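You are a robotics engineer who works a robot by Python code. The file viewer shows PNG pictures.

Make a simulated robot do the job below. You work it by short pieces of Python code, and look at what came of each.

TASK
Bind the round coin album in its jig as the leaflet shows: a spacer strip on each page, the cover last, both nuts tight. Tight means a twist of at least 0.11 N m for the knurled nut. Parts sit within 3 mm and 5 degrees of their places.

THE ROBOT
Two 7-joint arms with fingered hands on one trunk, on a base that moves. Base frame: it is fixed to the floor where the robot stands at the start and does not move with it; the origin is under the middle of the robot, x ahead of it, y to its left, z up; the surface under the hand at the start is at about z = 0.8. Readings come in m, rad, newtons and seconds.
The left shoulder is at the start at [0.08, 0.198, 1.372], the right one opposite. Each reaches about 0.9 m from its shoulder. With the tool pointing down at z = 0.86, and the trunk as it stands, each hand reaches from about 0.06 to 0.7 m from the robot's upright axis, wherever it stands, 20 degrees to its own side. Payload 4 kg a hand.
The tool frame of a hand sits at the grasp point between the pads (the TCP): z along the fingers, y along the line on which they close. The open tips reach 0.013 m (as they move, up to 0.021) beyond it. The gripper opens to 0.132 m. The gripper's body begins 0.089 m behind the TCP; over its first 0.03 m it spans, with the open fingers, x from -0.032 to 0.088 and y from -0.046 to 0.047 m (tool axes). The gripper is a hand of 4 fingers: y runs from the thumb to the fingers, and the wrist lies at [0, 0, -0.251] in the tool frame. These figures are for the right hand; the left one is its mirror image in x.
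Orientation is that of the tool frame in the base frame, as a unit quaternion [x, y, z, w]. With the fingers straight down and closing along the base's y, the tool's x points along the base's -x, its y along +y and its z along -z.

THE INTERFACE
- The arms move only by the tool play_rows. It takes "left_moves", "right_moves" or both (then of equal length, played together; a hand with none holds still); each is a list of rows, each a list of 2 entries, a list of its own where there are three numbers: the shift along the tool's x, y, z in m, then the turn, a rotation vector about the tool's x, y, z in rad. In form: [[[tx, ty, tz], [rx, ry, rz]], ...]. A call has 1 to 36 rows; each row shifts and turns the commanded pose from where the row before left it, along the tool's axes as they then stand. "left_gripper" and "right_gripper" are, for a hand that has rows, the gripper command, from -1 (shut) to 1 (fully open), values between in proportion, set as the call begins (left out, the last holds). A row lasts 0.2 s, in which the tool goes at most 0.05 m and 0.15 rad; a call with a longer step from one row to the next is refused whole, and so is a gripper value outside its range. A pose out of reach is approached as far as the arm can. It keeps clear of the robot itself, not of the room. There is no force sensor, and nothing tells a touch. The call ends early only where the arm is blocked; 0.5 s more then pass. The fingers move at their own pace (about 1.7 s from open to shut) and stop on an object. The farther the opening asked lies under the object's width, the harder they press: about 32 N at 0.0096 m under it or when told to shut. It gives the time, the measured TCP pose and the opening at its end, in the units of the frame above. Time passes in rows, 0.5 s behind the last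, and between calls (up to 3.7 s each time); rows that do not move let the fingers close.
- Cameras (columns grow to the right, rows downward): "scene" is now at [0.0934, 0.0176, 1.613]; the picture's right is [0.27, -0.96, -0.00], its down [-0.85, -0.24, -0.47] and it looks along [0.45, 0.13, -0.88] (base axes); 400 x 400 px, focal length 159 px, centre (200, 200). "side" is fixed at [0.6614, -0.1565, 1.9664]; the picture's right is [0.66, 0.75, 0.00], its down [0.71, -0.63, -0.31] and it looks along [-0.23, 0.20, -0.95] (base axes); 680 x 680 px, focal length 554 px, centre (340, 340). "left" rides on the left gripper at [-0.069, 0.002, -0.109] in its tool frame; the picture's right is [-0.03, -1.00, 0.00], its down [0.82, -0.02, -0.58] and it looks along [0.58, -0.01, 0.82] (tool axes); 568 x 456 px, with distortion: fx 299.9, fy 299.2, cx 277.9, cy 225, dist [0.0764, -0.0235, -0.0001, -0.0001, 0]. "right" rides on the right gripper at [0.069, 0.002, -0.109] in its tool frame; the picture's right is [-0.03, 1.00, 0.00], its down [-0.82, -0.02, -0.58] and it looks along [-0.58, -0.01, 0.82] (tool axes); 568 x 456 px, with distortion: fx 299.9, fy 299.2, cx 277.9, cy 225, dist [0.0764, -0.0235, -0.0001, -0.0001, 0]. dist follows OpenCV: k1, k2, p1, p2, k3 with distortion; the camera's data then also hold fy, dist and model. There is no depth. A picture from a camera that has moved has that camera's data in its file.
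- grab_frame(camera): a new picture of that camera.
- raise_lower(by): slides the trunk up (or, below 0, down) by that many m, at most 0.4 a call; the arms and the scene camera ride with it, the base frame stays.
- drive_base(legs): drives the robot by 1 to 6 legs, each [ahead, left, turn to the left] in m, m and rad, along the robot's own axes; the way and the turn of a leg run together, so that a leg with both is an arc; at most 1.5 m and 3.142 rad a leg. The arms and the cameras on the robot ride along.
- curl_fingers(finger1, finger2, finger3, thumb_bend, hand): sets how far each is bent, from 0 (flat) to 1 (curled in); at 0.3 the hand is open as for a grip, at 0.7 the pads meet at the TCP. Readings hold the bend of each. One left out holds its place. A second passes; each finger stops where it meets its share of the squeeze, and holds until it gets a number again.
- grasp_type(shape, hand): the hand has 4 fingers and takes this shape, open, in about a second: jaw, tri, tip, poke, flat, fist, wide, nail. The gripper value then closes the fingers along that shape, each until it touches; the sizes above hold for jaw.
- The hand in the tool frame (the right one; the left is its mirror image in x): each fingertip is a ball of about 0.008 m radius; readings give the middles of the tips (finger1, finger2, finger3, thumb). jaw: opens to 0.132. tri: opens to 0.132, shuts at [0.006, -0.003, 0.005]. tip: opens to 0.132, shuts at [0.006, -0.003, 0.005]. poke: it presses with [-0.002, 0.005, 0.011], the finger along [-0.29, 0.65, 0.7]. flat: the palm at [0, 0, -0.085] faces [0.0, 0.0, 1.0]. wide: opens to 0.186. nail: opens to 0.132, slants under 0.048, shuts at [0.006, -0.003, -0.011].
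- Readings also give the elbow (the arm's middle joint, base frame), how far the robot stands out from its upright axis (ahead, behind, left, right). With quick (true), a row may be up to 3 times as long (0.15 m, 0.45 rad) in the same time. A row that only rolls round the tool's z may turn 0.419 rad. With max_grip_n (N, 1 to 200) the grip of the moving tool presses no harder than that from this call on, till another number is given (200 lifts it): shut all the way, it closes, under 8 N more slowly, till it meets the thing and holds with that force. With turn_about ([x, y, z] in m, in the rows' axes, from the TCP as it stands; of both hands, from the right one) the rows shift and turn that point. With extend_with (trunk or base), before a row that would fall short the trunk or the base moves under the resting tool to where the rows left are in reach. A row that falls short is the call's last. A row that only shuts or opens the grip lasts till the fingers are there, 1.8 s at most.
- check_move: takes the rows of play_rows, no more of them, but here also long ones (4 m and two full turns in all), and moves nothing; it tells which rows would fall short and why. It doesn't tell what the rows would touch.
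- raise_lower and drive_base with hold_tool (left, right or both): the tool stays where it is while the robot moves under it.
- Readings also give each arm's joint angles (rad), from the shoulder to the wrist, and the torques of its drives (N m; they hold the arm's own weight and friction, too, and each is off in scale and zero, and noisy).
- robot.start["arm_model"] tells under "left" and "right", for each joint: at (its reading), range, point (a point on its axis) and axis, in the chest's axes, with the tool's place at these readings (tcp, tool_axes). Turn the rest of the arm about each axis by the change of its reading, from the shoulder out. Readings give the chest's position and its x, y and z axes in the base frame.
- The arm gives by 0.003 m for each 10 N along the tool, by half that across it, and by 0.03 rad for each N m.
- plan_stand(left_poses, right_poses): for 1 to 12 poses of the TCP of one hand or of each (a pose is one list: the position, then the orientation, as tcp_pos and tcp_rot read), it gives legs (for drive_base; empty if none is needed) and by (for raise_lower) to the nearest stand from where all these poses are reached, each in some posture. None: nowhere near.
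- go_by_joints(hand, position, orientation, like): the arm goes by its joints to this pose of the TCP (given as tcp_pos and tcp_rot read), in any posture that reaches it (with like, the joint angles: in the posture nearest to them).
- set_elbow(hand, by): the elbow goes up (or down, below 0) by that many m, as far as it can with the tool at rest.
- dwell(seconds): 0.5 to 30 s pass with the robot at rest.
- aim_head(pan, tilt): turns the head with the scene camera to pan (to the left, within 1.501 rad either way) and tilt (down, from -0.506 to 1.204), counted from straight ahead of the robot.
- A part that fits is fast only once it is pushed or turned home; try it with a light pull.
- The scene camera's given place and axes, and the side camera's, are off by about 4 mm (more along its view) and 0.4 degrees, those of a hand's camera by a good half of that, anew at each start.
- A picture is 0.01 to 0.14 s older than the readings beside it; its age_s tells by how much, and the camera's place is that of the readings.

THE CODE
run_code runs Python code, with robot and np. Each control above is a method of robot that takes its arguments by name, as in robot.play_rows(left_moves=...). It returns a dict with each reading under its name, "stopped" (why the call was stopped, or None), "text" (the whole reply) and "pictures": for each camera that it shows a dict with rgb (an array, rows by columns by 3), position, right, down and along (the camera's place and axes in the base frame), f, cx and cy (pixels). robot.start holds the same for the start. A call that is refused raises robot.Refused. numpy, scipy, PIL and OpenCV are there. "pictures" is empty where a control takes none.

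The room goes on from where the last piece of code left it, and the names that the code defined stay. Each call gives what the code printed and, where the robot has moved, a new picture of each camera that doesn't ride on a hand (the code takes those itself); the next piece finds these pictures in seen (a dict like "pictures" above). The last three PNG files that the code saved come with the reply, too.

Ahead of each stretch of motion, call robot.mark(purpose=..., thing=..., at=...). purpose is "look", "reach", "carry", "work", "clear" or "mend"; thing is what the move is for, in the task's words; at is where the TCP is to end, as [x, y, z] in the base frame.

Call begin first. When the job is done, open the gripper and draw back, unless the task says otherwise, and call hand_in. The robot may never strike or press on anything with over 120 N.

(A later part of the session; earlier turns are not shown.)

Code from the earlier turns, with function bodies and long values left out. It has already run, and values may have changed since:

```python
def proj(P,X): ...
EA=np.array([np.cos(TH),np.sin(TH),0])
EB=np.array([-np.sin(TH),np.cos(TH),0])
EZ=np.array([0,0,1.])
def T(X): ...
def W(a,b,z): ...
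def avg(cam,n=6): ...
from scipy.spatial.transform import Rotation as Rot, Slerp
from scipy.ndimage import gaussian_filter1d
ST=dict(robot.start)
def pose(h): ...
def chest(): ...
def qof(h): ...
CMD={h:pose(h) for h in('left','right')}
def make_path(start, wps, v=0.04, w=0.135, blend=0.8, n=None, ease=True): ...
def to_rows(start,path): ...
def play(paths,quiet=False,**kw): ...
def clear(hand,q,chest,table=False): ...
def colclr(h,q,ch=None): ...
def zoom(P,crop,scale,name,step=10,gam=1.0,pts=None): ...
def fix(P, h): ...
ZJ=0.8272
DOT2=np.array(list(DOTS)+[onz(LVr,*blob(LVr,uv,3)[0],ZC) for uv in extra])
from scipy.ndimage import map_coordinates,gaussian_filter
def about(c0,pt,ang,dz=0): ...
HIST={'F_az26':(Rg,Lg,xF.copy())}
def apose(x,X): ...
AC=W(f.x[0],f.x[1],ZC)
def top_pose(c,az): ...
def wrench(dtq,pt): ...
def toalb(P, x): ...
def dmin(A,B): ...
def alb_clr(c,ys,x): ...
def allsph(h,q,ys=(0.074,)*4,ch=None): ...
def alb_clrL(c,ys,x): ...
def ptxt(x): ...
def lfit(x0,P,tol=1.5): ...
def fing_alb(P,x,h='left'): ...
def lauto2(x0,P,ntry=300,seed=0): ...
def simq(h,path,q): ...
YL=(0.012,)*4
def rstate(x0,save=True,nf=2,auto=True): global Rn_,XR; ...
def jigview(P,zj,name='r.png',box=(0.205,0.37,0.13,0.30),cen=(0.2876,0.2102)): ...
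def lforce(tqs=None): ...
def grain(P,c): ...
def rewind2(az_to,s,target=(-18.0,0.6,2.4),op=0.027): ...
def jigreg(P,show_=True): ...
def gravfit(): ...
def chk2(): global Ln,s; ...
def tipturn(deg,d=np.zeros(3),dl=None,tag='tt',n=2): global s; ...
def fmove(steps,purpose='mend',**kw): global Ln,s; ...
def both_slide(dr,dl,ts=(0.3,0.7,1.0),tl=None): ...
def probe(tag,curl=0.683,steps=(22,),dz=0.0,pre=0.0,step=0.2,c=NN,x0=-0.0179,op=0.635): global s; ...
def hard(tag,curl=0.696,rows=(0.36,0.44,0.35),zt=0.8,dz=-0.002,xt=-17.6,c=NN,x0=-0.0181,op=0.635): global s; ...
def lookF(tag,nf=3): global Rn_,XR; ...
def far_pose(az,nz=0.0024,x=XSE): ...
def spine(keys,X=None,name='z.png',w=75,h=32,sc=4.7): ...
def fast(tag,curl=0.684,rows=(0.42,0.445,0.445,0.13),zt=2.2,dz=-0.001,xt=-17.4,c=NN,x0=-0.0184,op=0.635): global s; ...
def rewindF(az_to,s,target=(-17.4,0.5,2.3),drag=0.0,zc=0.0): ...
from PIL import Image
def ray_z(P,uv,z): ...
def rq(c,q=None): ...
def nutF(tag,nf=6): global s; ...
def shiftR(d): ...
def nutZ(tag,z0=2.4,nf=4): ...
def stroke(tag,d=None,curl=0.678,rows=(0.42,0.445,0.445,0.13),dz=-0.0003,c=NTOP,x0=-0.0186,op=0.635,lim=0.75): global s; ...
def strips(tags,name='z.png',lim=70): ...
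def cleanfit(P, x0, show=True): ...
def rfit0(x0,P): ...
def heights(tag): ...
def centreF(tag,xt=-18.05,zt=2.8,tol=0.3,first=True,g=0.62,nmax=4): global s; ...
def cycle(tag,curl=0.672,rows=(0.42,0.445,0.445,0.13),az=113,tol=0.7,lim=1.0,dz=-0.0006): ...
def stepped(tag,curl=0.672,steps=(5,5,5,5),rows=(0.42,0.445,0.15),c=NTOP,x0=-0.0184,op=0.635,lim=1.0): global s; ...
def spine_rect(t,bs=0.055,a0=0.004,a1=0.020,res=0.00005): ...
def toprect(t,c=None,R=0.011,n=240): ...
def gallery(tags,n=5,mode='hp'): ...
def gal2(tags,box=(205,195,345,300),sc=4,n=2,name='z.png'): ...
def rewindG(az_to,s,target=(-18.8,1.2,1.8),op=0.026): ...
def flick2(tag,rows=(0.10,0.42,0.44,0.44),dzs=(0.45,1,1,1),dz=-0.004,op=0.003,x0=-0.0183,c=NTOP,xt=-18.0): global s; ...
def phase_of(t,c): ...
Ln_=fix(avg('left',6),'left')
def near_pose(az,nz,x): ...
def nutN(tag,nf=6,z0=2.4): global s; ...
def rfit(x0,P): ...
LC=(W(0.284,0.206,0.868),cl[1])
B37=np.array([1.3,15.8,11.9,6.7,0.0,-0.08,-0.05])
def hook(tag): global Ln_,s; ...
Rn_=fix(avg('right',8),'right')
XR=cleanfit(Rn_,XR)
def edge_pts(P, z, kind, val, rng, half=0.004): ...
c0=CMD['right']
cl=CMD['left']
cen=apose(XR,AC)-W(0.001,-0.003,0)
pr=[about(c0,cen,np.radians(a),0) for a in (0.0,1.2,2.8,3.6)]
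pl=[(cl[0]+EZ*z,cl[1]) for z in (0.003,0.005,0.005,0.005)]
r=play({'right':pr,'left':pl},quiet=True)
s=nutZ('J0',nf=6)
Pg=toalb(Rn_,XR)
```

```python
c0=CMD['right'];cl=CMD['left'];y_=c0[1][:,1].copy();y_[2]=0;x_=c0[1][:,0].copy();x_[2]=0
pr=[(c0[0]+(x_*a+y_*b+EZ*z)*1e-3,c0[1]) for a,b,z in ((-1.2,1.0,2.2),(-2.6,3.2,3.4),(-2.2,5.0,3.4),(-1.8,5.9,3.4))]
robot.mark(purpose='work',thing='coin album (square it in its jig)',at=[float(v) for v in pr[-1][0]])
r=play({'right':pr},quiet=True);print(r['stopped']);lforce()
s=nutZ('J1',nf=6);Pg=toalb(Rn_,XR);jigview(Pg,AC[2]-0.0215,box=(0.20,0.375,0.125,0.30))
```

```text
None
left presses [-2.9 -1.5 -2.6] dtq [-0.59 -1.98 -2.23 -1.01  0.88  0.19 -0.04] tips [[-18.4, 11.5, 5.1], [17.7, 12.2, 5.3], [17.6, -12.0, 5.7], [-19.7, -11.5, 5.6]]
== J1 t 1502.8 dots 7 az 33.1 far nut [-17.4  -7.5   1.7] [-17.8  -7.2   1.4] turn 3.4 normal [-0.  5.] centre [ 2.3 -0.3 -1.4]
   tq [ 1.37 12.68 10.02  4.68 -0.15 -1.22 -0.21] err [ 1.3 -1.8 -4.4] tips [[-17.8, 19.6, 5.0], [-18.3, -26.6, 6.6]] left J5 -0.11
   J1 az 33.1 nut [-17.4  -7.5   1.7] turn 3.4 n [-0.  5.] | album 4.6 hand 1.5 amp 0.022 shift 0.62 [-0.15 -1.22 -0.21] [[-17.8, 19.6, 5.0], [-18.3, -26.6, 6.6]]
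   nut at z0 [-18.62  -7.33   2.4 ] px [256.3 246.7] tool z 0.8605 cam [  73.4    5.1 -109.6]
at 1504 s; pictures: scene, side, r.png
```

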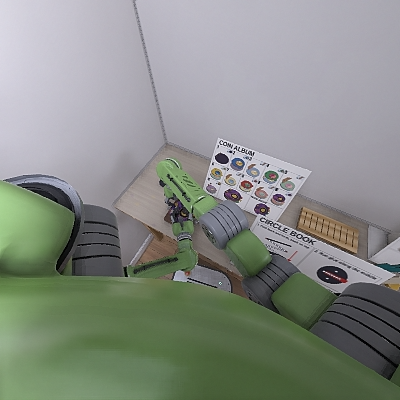

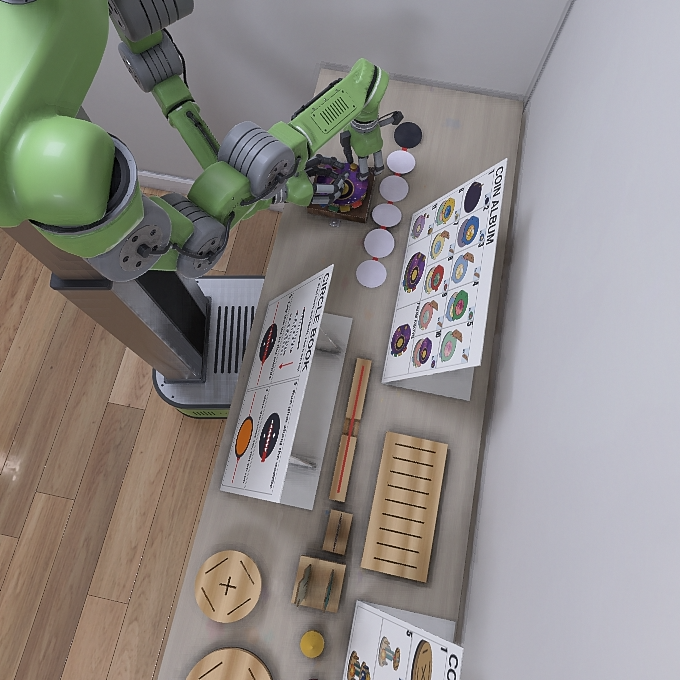

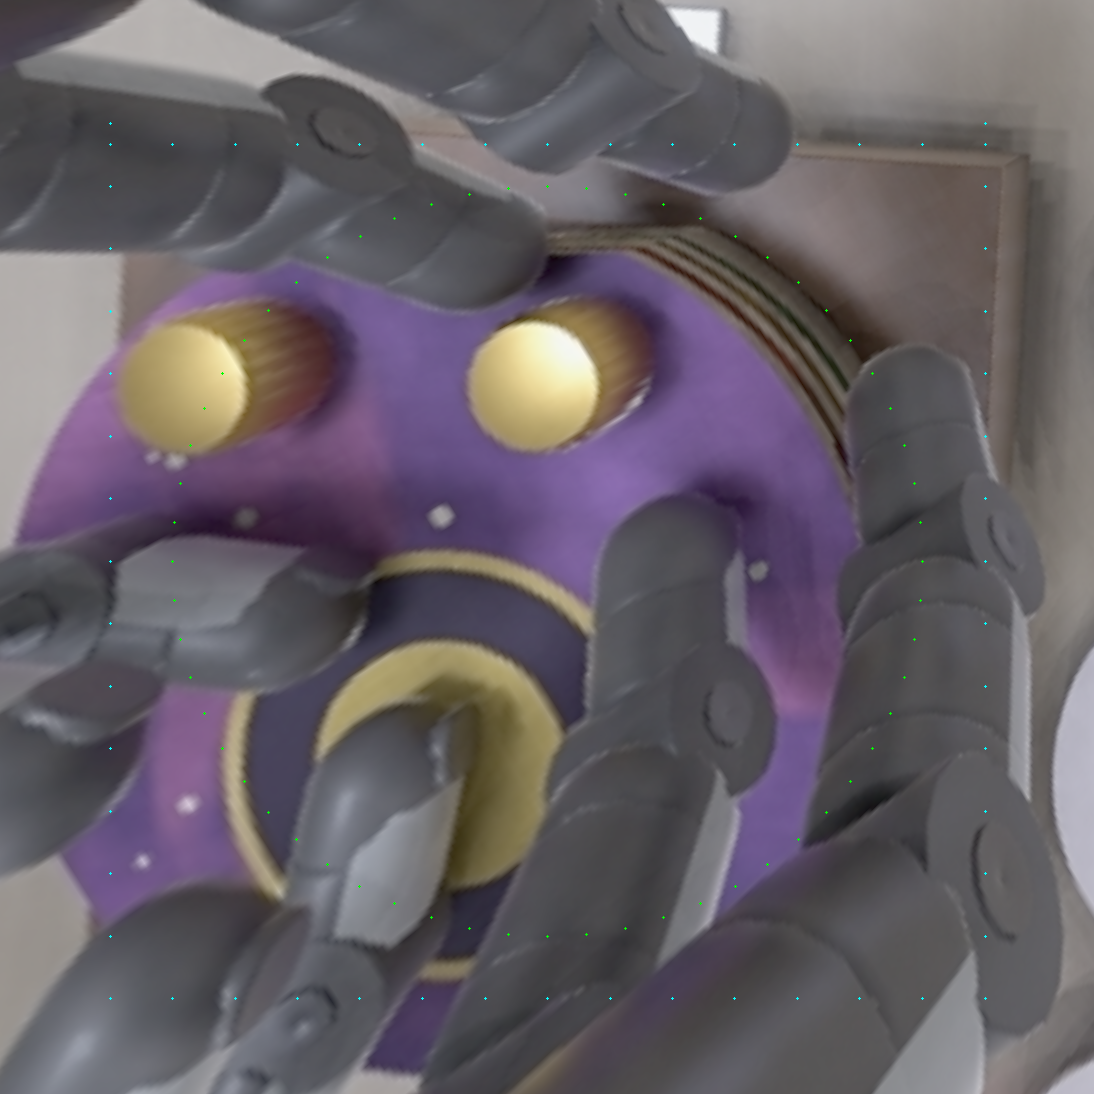

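```python
c0=CMD['right'];pr=[(c0[0]+W(*d)*1e-3,c0[1]) for d in ((0.6,3.0,0),(1.0,6.0,0.3),(1.0,6.6,1.8),(1.0,6.2,3.0))]
robot.mark(purpose='mend',thing='coin album (square it in its jig)',at=[float(v) for v in pr[-1][0]])
r=play({'right':pr},quiet=True);print(r['stopped']);lforce()
s=nutZ('J2',nf=6);Pg=toalb(Rn_,XR);jigview(Pg,AC[2]-0.0215,box=(0.20,0.375,0.125,0.30));fing_alb(Rn_,XR,'right')
```

```text
None
left presses [-1.4 -0.3 -3.8] dtq [-0.2  -2.11 -2.41 -1.21  0.95  0.2  -0.01] tips [[-18.4, 11.5, 5.1], [17.7, 12.2, 5.3], [17.6, -12.0, 5.7], [-19.7, -11.5, 5.6]]
== J2 t 1505.3 dots 7 az 34.0 far nut [-20.9  -4.4   4.2] [-21.3  -4.1   3.8] turn 2.9 normal [-0.  4.] centre [ 2.4  0.4 -0.9]
   tq [ 1.2  16.65 12.23  6.86 -0.02 -0.12 -0.06] err [ 1.8 -3.  -4.4] tips [[-18.2, 21.0, 4.6], [-18.4, -20.7, 4.7]] left J5 -0.04
   J2 az 34.0 nut [-20.9  -4.4   4.2] turn 2.9 n [-0.  4.] | album 3.4 hand 14.4 amp 0.033 shift 0.62 [-0.02 -0.12 -0.06] [[-18.2, 21.0, 4.6], [-18.4, -20.7, 4.7]]
   nut at z0 [-20.14  -3.94   2.4 ] px [263.5 249. ] tool z 0.8636 cam [  73.4    5.1 -109.6]
tips in album frame (a,b,z,r) [[67.8, 40.2, 11.6, 78.8], [38.2, 20.1, 10.8, 43.2], [14.7, 54.6, 10.8, 56.5], [45.5, 75.1, 10.7, 87.8]] z [0.8594 0.8587 0.8586 0.8583]
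at 1506 s; pictures: scene, side, r.png
```

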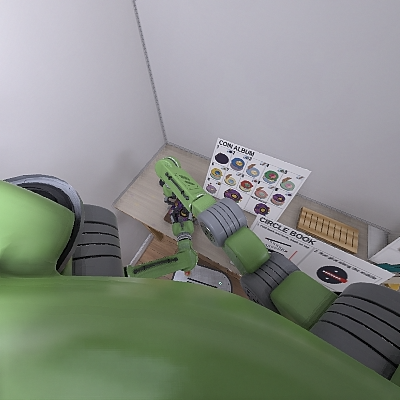

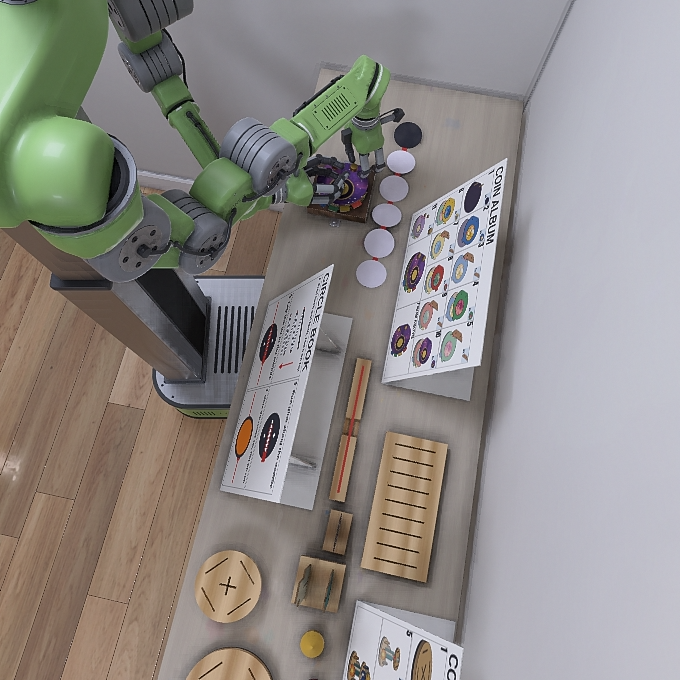

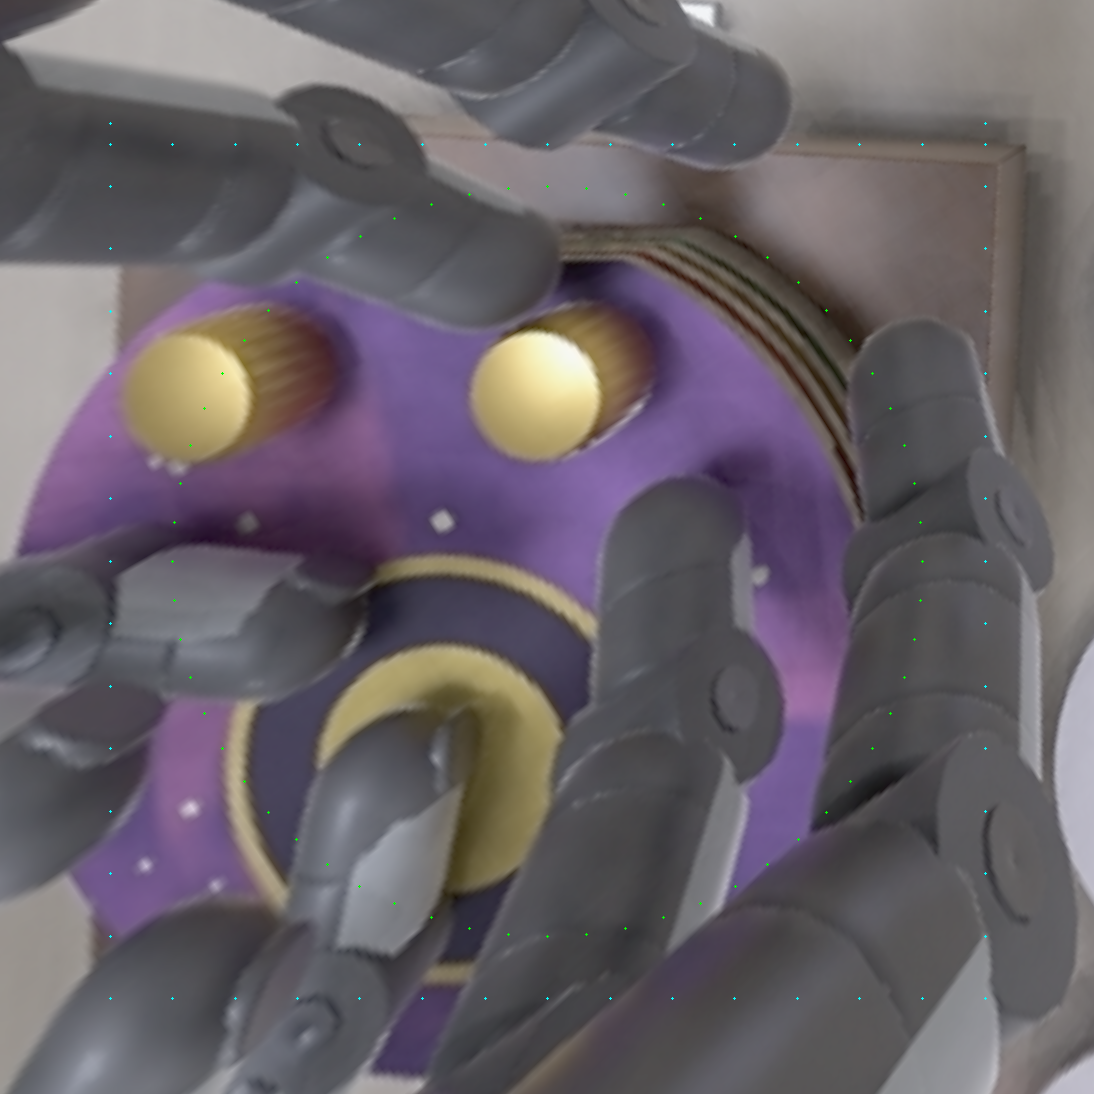

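```python
c0=CMD['right'];pr=[(c0[0]+W(*d)*1e-3,c0[1]) for d in ((-3.6,-0.8,-0.2),(-6.6,-4.2,-0.5),(-5.4,-5.8,-0.6),(-3.7,-6.7,-0.6))]
robot.mark(purpose='work',thing='coin album (square it in its jig)',at=[float(v) for v in pr[-1][0]])
r=play({'right':pr},quiet=True);print(r['stopped']);lforce()
s=nutZ('J3',nf=6);Pg=toalb(Rn_,XR);jigview(Pg,AC[2]-0.0215,box=(0.20,0.375,0.125,0.30));fing_alb(Rn_,XR,'right')
```

```text
None
left presses [ 0.7  0.8 -4.9] dtq [ 0.16 -1.83 -2.57 -1.2   0.96  0.12  0.04] tips [[-18.4, 11.5, 5.1], [17.7, 12.2, 5.3], [17.6, -12.0, 5.7], [-19.7, -11.5, 5.6]]
== J3 t 1507.8 dots 9 az 35.3 far nut [-13.9  -5.9   4.1] [-14.2  -5.6   3.8] turn 1.6 normal [-0.  7.] centre [ 3.2  0.  -1.4]
   tq [ 1.72 15.83 12.53  6.76 -0.12 -0.11 -0.04] err [ 1.1 -3.8 -4.7] tips [[-18.2, 21.0, 4.6], [-18.2, -22.5, 4.6]] left J5 -0.03
   J3 az 35.3 nut [-13.9  -5.9   4.1] turn 1.6 n [-0.  7.] | album 5.7 hand 0.4 amp 0.025 shift 0.53 [-0.12 -0.11 -0.04] [[-18.2, 21.0, 4.6], [-18.2, -22.5, 4.6]]
   nut at z0 [-13.12  -5.45   2.4 ] px [259.6 237.6] tool z 0.8627 cam [  73.4    5.1 -109.6]
tips in album frame (a,b,z,r) [[62.9, 36.0, 11.4, 72.5], [33.8, 15.2, 10.6, 37.0], [8.6, 50.7, 10.7, 51.4], [39.8, 70.4, 10.4, 80.8]] z [0.8586 0.8579 0.8578 0.8573]
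at 1509 s; pictures: scene, side, r.png
```

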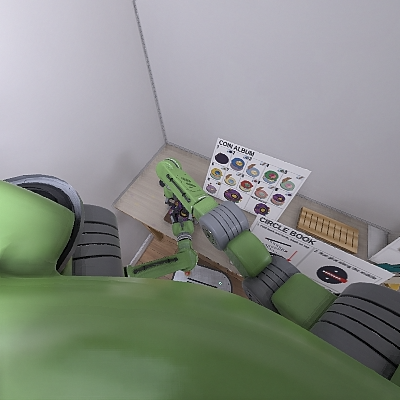

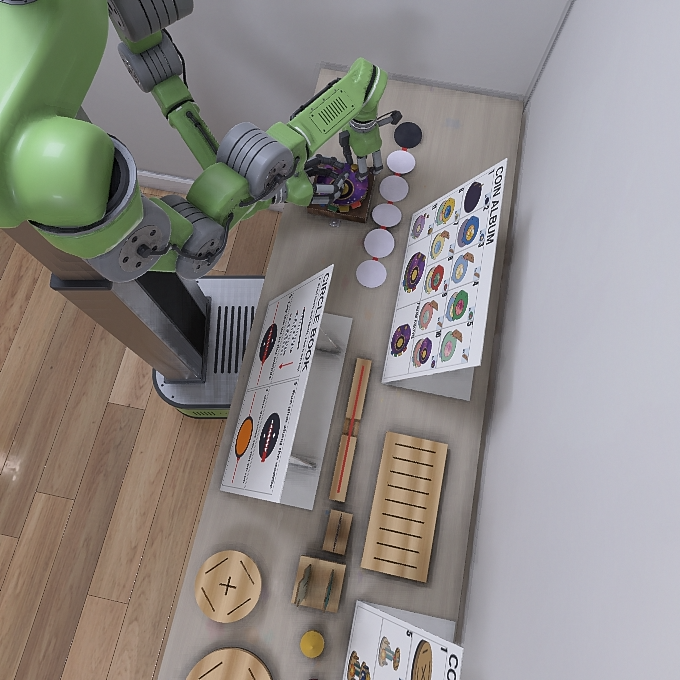

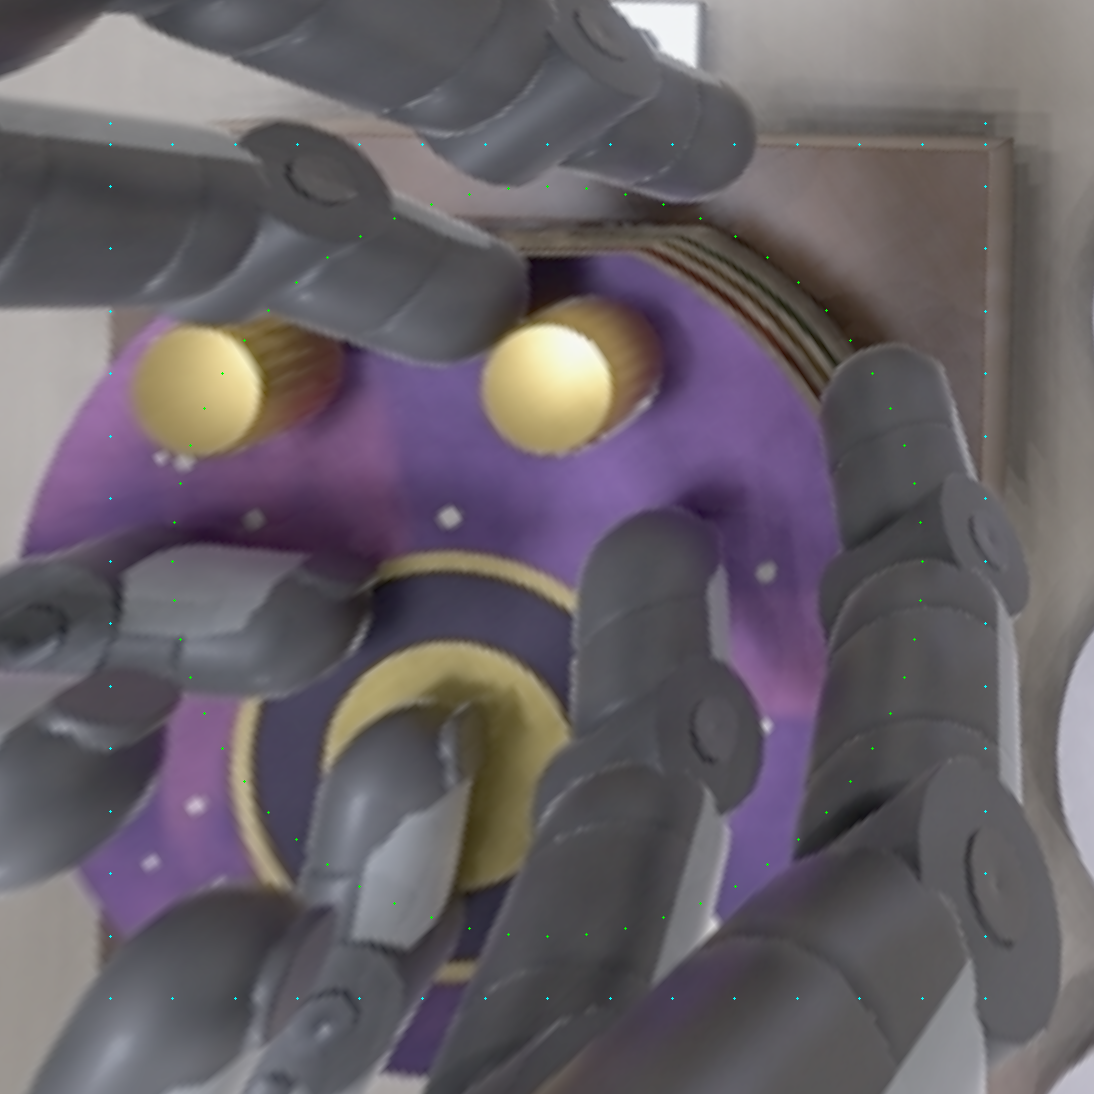

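```python
c0=CMD['right'];cl=CMD['left']
pr=[(c0[0]+W(*d)*1e-3,c0[1]) for d in ((1.0,-0.55,0),(1.4,-0.75,0),(1.4,-0.75,0))]
r=play({'right':pr},quiet=True);assert not r['stopped']
pr=[(c0[0]+W(*d)*1e-3,c0[1]) for d in ((-0.5,1.0,0.5),(-1.5,2.5,4),(-1.5,3,13),(-1,3,24),(0,3,32))]
pl=[(cl[0]+W(*d)*1e-3,cl[1]) for d in ((0,0,1),(0,0,5),(-1,-2,11),(-4,-8,17),(-8,-15,20))]
robot.mark(purpose='clear',thing='coin album',at=[float(v) for v in pr[-1][0]])
r=play({'right':pr,'left':pl},quiet=True);print(r['stopped'],ST['time']);lforce();print(ST['right_joint torques'],np.round(1000*np.array(ST['right_fingertips']),1).tolist())
rstate(XR,nf=8);Pg=toalb(Rn_,XR);jigview(Pg,AC[2]-0.0215,name='c.png',box=(0.20,0.375,0.125,0.30))
Ln_=fix(avg('left',6),'left');Image.fromarray(np.clip(255*(np.clip(Ln_['rgb'],0,255)/255)**0.75,0,255).astype(np.uint8)).resize((1136,912),Image.BICUBIC).save('l.png')
```

```text
None 1515.0
left presses [ 1.9  2.8 -0.7] dtq [ 0.49 -1.18 -1.06 -0.26 -0.08  0.15 -0.04] tips [[-18.4, 11.5, 5.1], [17.7, 12.2, 5.3], [17.6, -12.0, 5.7], [-19.7, -11.5, 5.6]]
[1.32, 16.2, 12.17, 6.54, 0.12, -0.16, 0.01] [[17.6, 20.9, 4.5], [-18.2, 21.0, 4.6], [-17.8, -21.4, 5.1], [18.6, -20.5, 5.6]]
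matched 9 of 36
dots 9 rms 0.19
centre [0.2903 0.2097 0.8473] normal [-0.  4.] turn -0.5
tips in album frame (a,b,z,r) [[62.6, 41.3, 42.8, 75.0], [34.3, 19.5, 42.1, 39.4], [8.7, 53.3, 41.6, 54.0], [38.2, 74.8, 41.7, 84.0]] z [0.89   0.8893 0.8888 0.8888]
nuts [[-51.2, -29.0, 34.8], [-16.4, -2.6, 35.4]] normal in tool [17. -1.] hand err [ 1.8 -3.7 -5.2] tips [[17.6, 20.9, 4.5], [-18.2, 21.0, 4.6], [-17.8, -21.4, 5.1], [18.6, -20.5, 5.6]]
at 1515 s; pictures: scene, side, r.png, c.png, l.png
```

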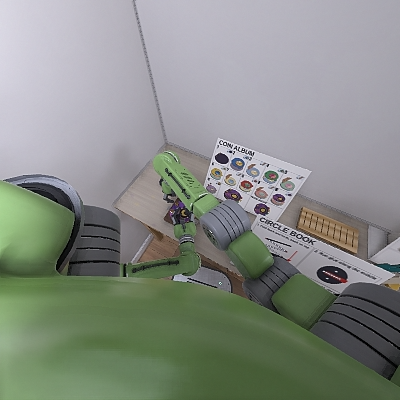

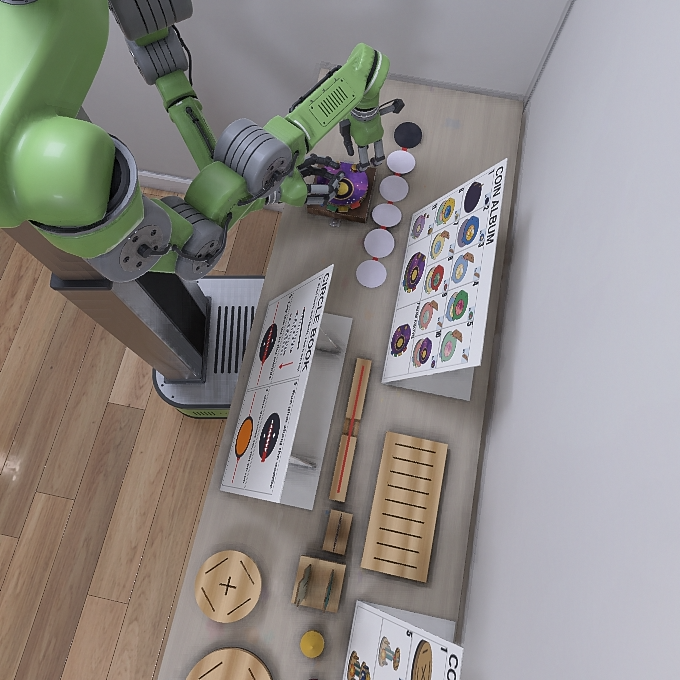

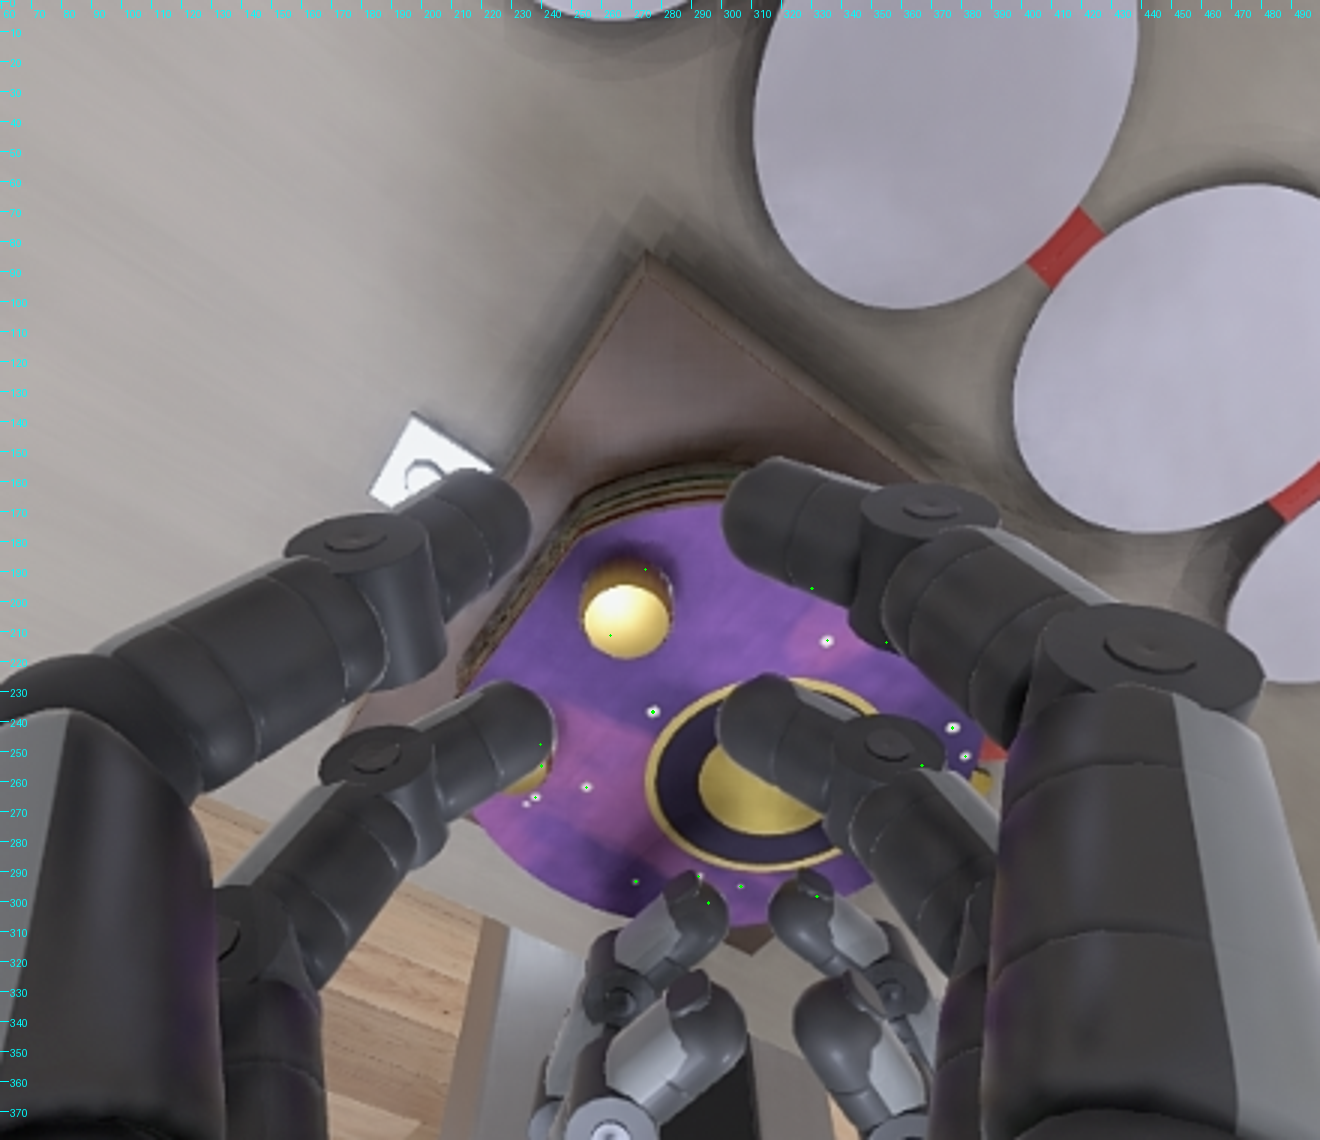

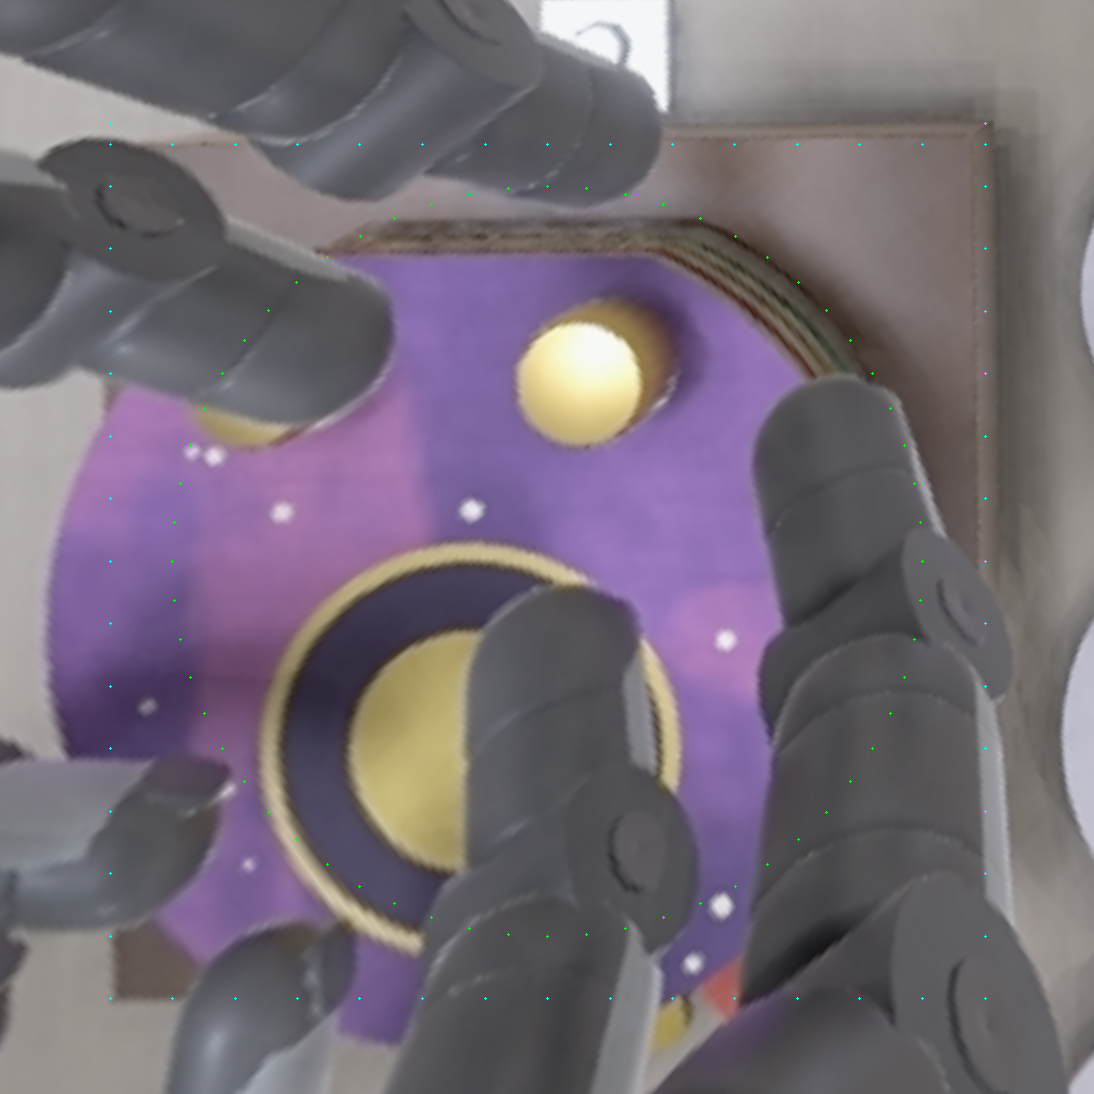

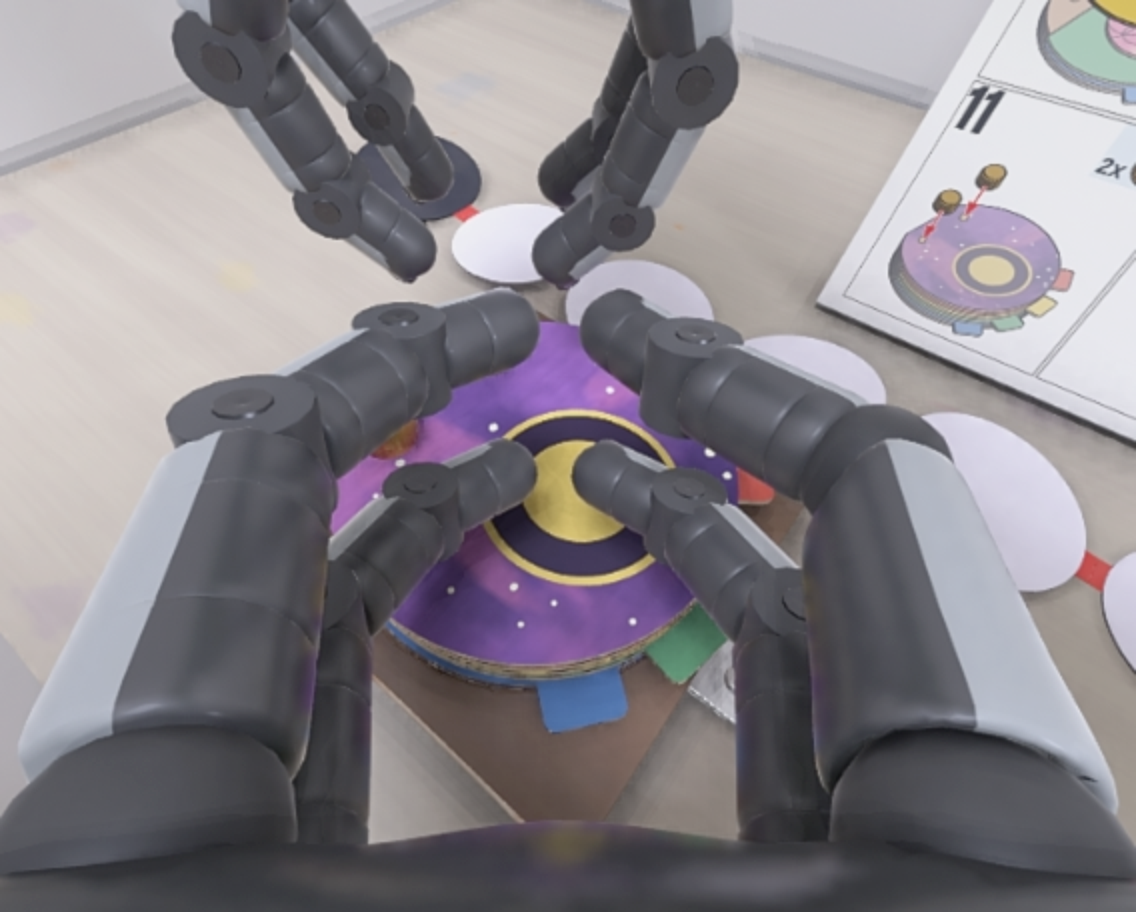

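```python
Ln_=fix(avg('left',10),'left');xl=lauto2(XR,Ln_,ntry=100);xl=lfit(xl,Ln_);ptxt(xl);Lg=toalb(Ln_,xl)
print(np.round(1000*T(Lg['position']-AC)))
zoom(Ln_,(180,280,380,390),6,'l.png',gam=0.7,pts=np.vstack([proj(Lg,AC+np.outer(0.06*np.cos(np.radians(np.arange(170,300,4))),EA)+np.outer(0.06*np.sin(np.radians(np.arange(170,300,4))),EB)+z*EZ) for z in (0,-0.0215)]))
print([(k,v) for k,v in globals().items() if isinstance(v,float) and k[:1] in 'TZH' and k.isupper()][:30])
print([k for k in HIST if k[:2] in('F_','N_')][:3],[np.round(1000*T(HIST[k][1]['position']-AC)).tolist() for k in ('F_az26','N_4b','N_w0')])
```

```text
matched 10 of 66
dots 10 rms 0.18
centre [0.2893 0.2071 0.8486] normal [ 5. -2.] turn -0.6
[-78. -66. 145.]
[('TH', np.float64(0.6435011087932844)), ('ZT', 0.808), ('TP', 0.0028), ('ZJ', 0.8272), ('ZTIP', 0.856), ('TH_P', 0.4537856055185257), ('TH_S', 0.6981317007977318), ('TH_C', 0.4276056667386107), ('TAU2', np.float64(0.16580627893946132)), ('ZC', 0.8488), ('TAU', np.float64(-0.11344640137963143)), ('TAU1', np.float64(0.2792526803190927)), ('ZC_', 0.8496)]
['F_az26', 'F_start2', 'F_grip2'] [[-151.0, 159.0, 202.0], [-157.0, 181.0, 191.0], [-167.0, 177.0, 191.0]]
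at 1515 s; pictures: l.png
```

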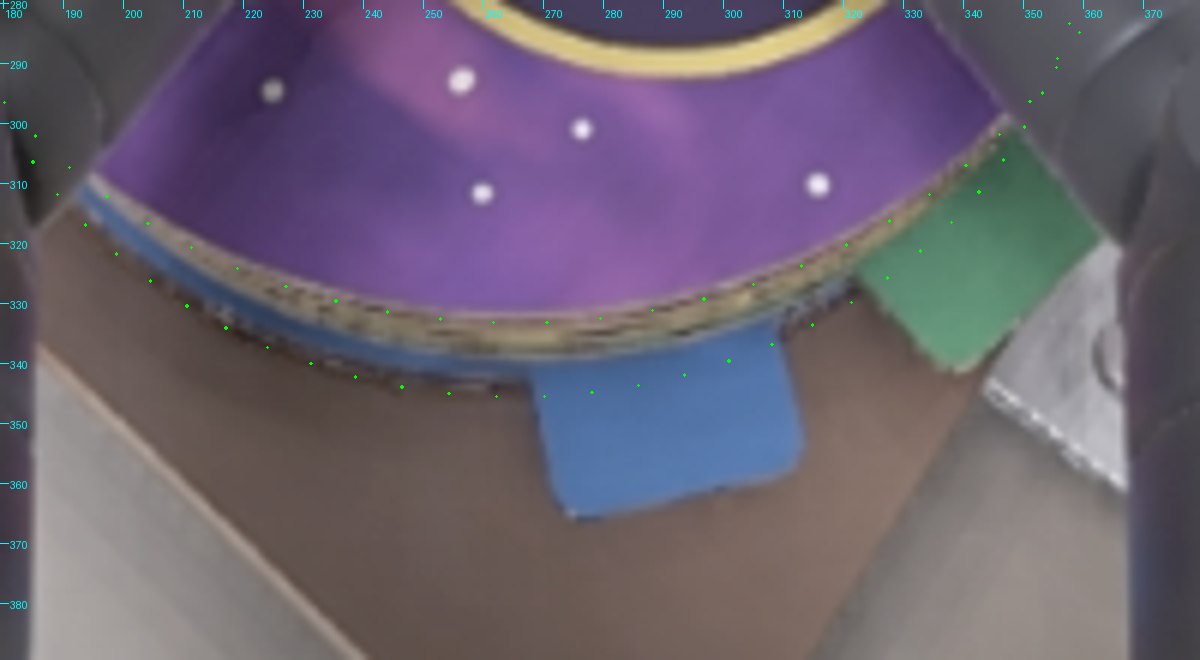

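```python
ch=chest();cr=CMD['right'];cl=CMD['left'];print(T(cr[0]),T(cl[0]))
def plan(dr,dl,az=None,tl=0.0):
    R_=cr[1] if az is None else top_pose(np.zeros(3),az)[1]
    pr=make_path(cr,[(cr[0]+W(*dr),R_,0.022)],blend=0.8)
    Rl=Rot.from_rotvec(cl[1][:,1]*tl).as_matrix()@cl[1]
    pl=make_path(cl,[(cl[0]+W(*dl),Rl,0.02)],blend=0.8,n=len(pr))
    qr=simq('right',pr,qof('right'));ql=simq('left',pl,qof('left'));o=lambda i,y0:min(0.074,y0+0.039*0.2*(i+1))
    print(dr,dl,len(pr),'arms',[round(1000*float(dmin(allsph('right',a,(o(i,0.021),)*4),allsph('left',b,(o(i,0.012),)*4)))) for i,(a,b) in enumerate(zip(qr,ql))])
    print('   album L',[float(alb_clrL(c,(o(i,0.012),)*4,XR)) for i,c in enumerate(pl)][::2],'R',float(alb_clr(pr[-1],(0.074,)*4,XR)),'self',clear('left',ql[-1],ch),colclr('left',ql[-1]),clear('right',qr[-1],ch),np.round(qr[-1],2))
    print('  ',robot.check_move(right_moves=to_rows(cr,pr),left_moves=to_rows(cl,pl))['text'][:120].replace('\n',' '));return pr,pl
A1=plan((0.03,0.02,0.14),(-0.025,-0.05,0.075))
A2=plan((0.04,0.0,0.15),(-0.03,-0.06,0.06),az=60)
A3=plan((0.04,0.03,0.13),(-0.01,-0.08,0.06))
```

```text
[0.3238 0.2597 0.8992] [0.276 0.191 0.893]
(0.03, 0.02, 0.14) (-0.025, -0.05, 0.075) 9 arms [37, 46, 60, 76, 91, 107, 107, 102, 100]
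   album L [20.8, 37.5, 62.7, 87.6, 97.2] R 181.3 self (0.145, 'table', 4) 0.154 (0.179, 'circ', 32) [-0.87  0.75  0.93  0.05  0.75 -2.16  2.74]
   every row is in reach left fingertips at the last pose, as now bent (base frame): [[0.107, 0.275, 0.983], [0.104, 0.264,
(0.04, 0.0, 0.15) (-0.03, -0.06, 0.06) 10 arms [37, 46, 59, 69, 81, 92, 103, 111, 108, 106]
   album L [20.1, 30.8, 48.9, 69.7, 83.3] R 179.7 self (0.13, 'table', 4) 0.148 (0.176, 'circ', 32) [-0.84  0.68  1.04  0.05  0.79 -2.22  2.36]
   every row is in reach left fingertips at the last pose, as now bent (base frame): [[0.109, 0.265, 0.968], [0.106, 0.254,
(0.04, 0.03, 0.13) (-0.01, -0.08, 0.06) 9 arms [38, 49, 68, 89, 110, 114, 105, 101, 100]
   album L [20.5, 34.2, 53.7, 73.4, 81.4] R 174.3 self (0.117, 'circ', 19) 0.124 (0.181, 'circ', 32) [-0.86  0.85  0.79  0.05  0.71 -2.09  2.69]
   every row is in reach left fingertips at the last pose, as now bent (base frame): [[0.137, 0.261, 0.968], [0.134, 0.25,
at 1515 s; pictures: scene, side
```

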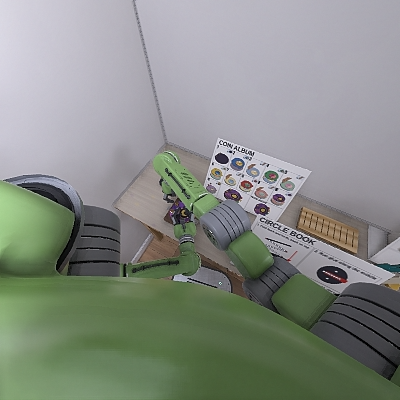

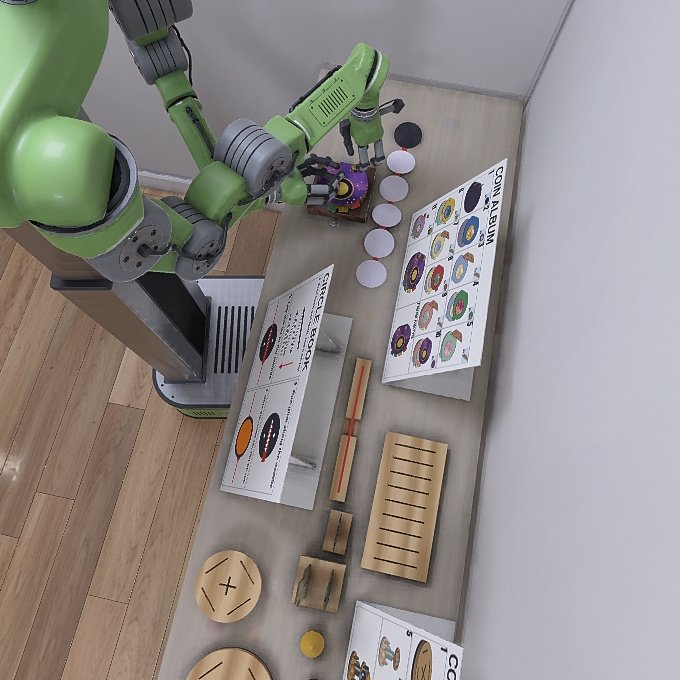

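```python
pr,pl=plan((0.02,0.0,0.155),(-0.025,-0.05,0.085))
robot.mark(purpose='clear',thing='coin album',at=[float(v) for v in pr[-1][0]])
r=play({'right':pr,'left':pl},quiet=True,right_gripper=1.0,left_gripper=1.0);print(r['stopped'],ST['time'],ST['right_grip_width'],ST['left_grip_width'],np.round(T(pose('right')[0]),3),np.round(T(pose('left')[0]),3))
Rn_=fix(avg('right',8),'right');Ln_=fix(avg('left',8),'left')
for P,nm in((Rn_,'r.png'),(Ln_,'l.png')):
    try: x=lauto2(XR,P,ntry=100);x=lfit(x,P);ptxt(x)
    except Exception as e: print(e)
    u,v=proj(P,AC-0.01*EZ).astype(int);w=100 if nm=='r.png' else 130;zoom(P,(max(0,u-w),max(0,v-w),min(568,u+w),min(456,v+w)),5 if nm=='r.png' else 4,nm,gam=0.75)
Sd=avg('side',6);zoom(Sd,(260,100,440,300),5,'s.png',step=20,gam=0.9)
```

```text
(0.02, 0.0, 0.155) (-0.025, -0.05, 0.085) 10 arms [36, 42, 52, 62, 73, 85, 97, 97, 92, 90]
   album L [20.7, 36.5, 61.4, 87.4, 104.9] R 189.0 self (0.151, 'circ', 18) 0.155 (0.178, 'circ', 32) [-0.87  0.62  1.12  0.05  0.81 -2.26  2.8 ]
   every row is in reach left fingertips at the last pose, as now bent (base frame): [[0.107, 0.276, 0.993], [0.104, 0.265,
None 1517.3 0.1316 0.1315 [0.343 0.254 1.051] [0.25  0.141 0.978]
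matched 13 of 49
dots 14 rms 0.14
centre [0.2912 0.2102 0.8496] normal [-9.  2.] turn -0.5
matched 16 of 64
dots 16 rms 0.12
centre [0.2875 0.2067 0.8504] normal [ 6. -6.] turn -0.5
at 1517 s; pictures: scene, side, r.png, l.png, s.png
```

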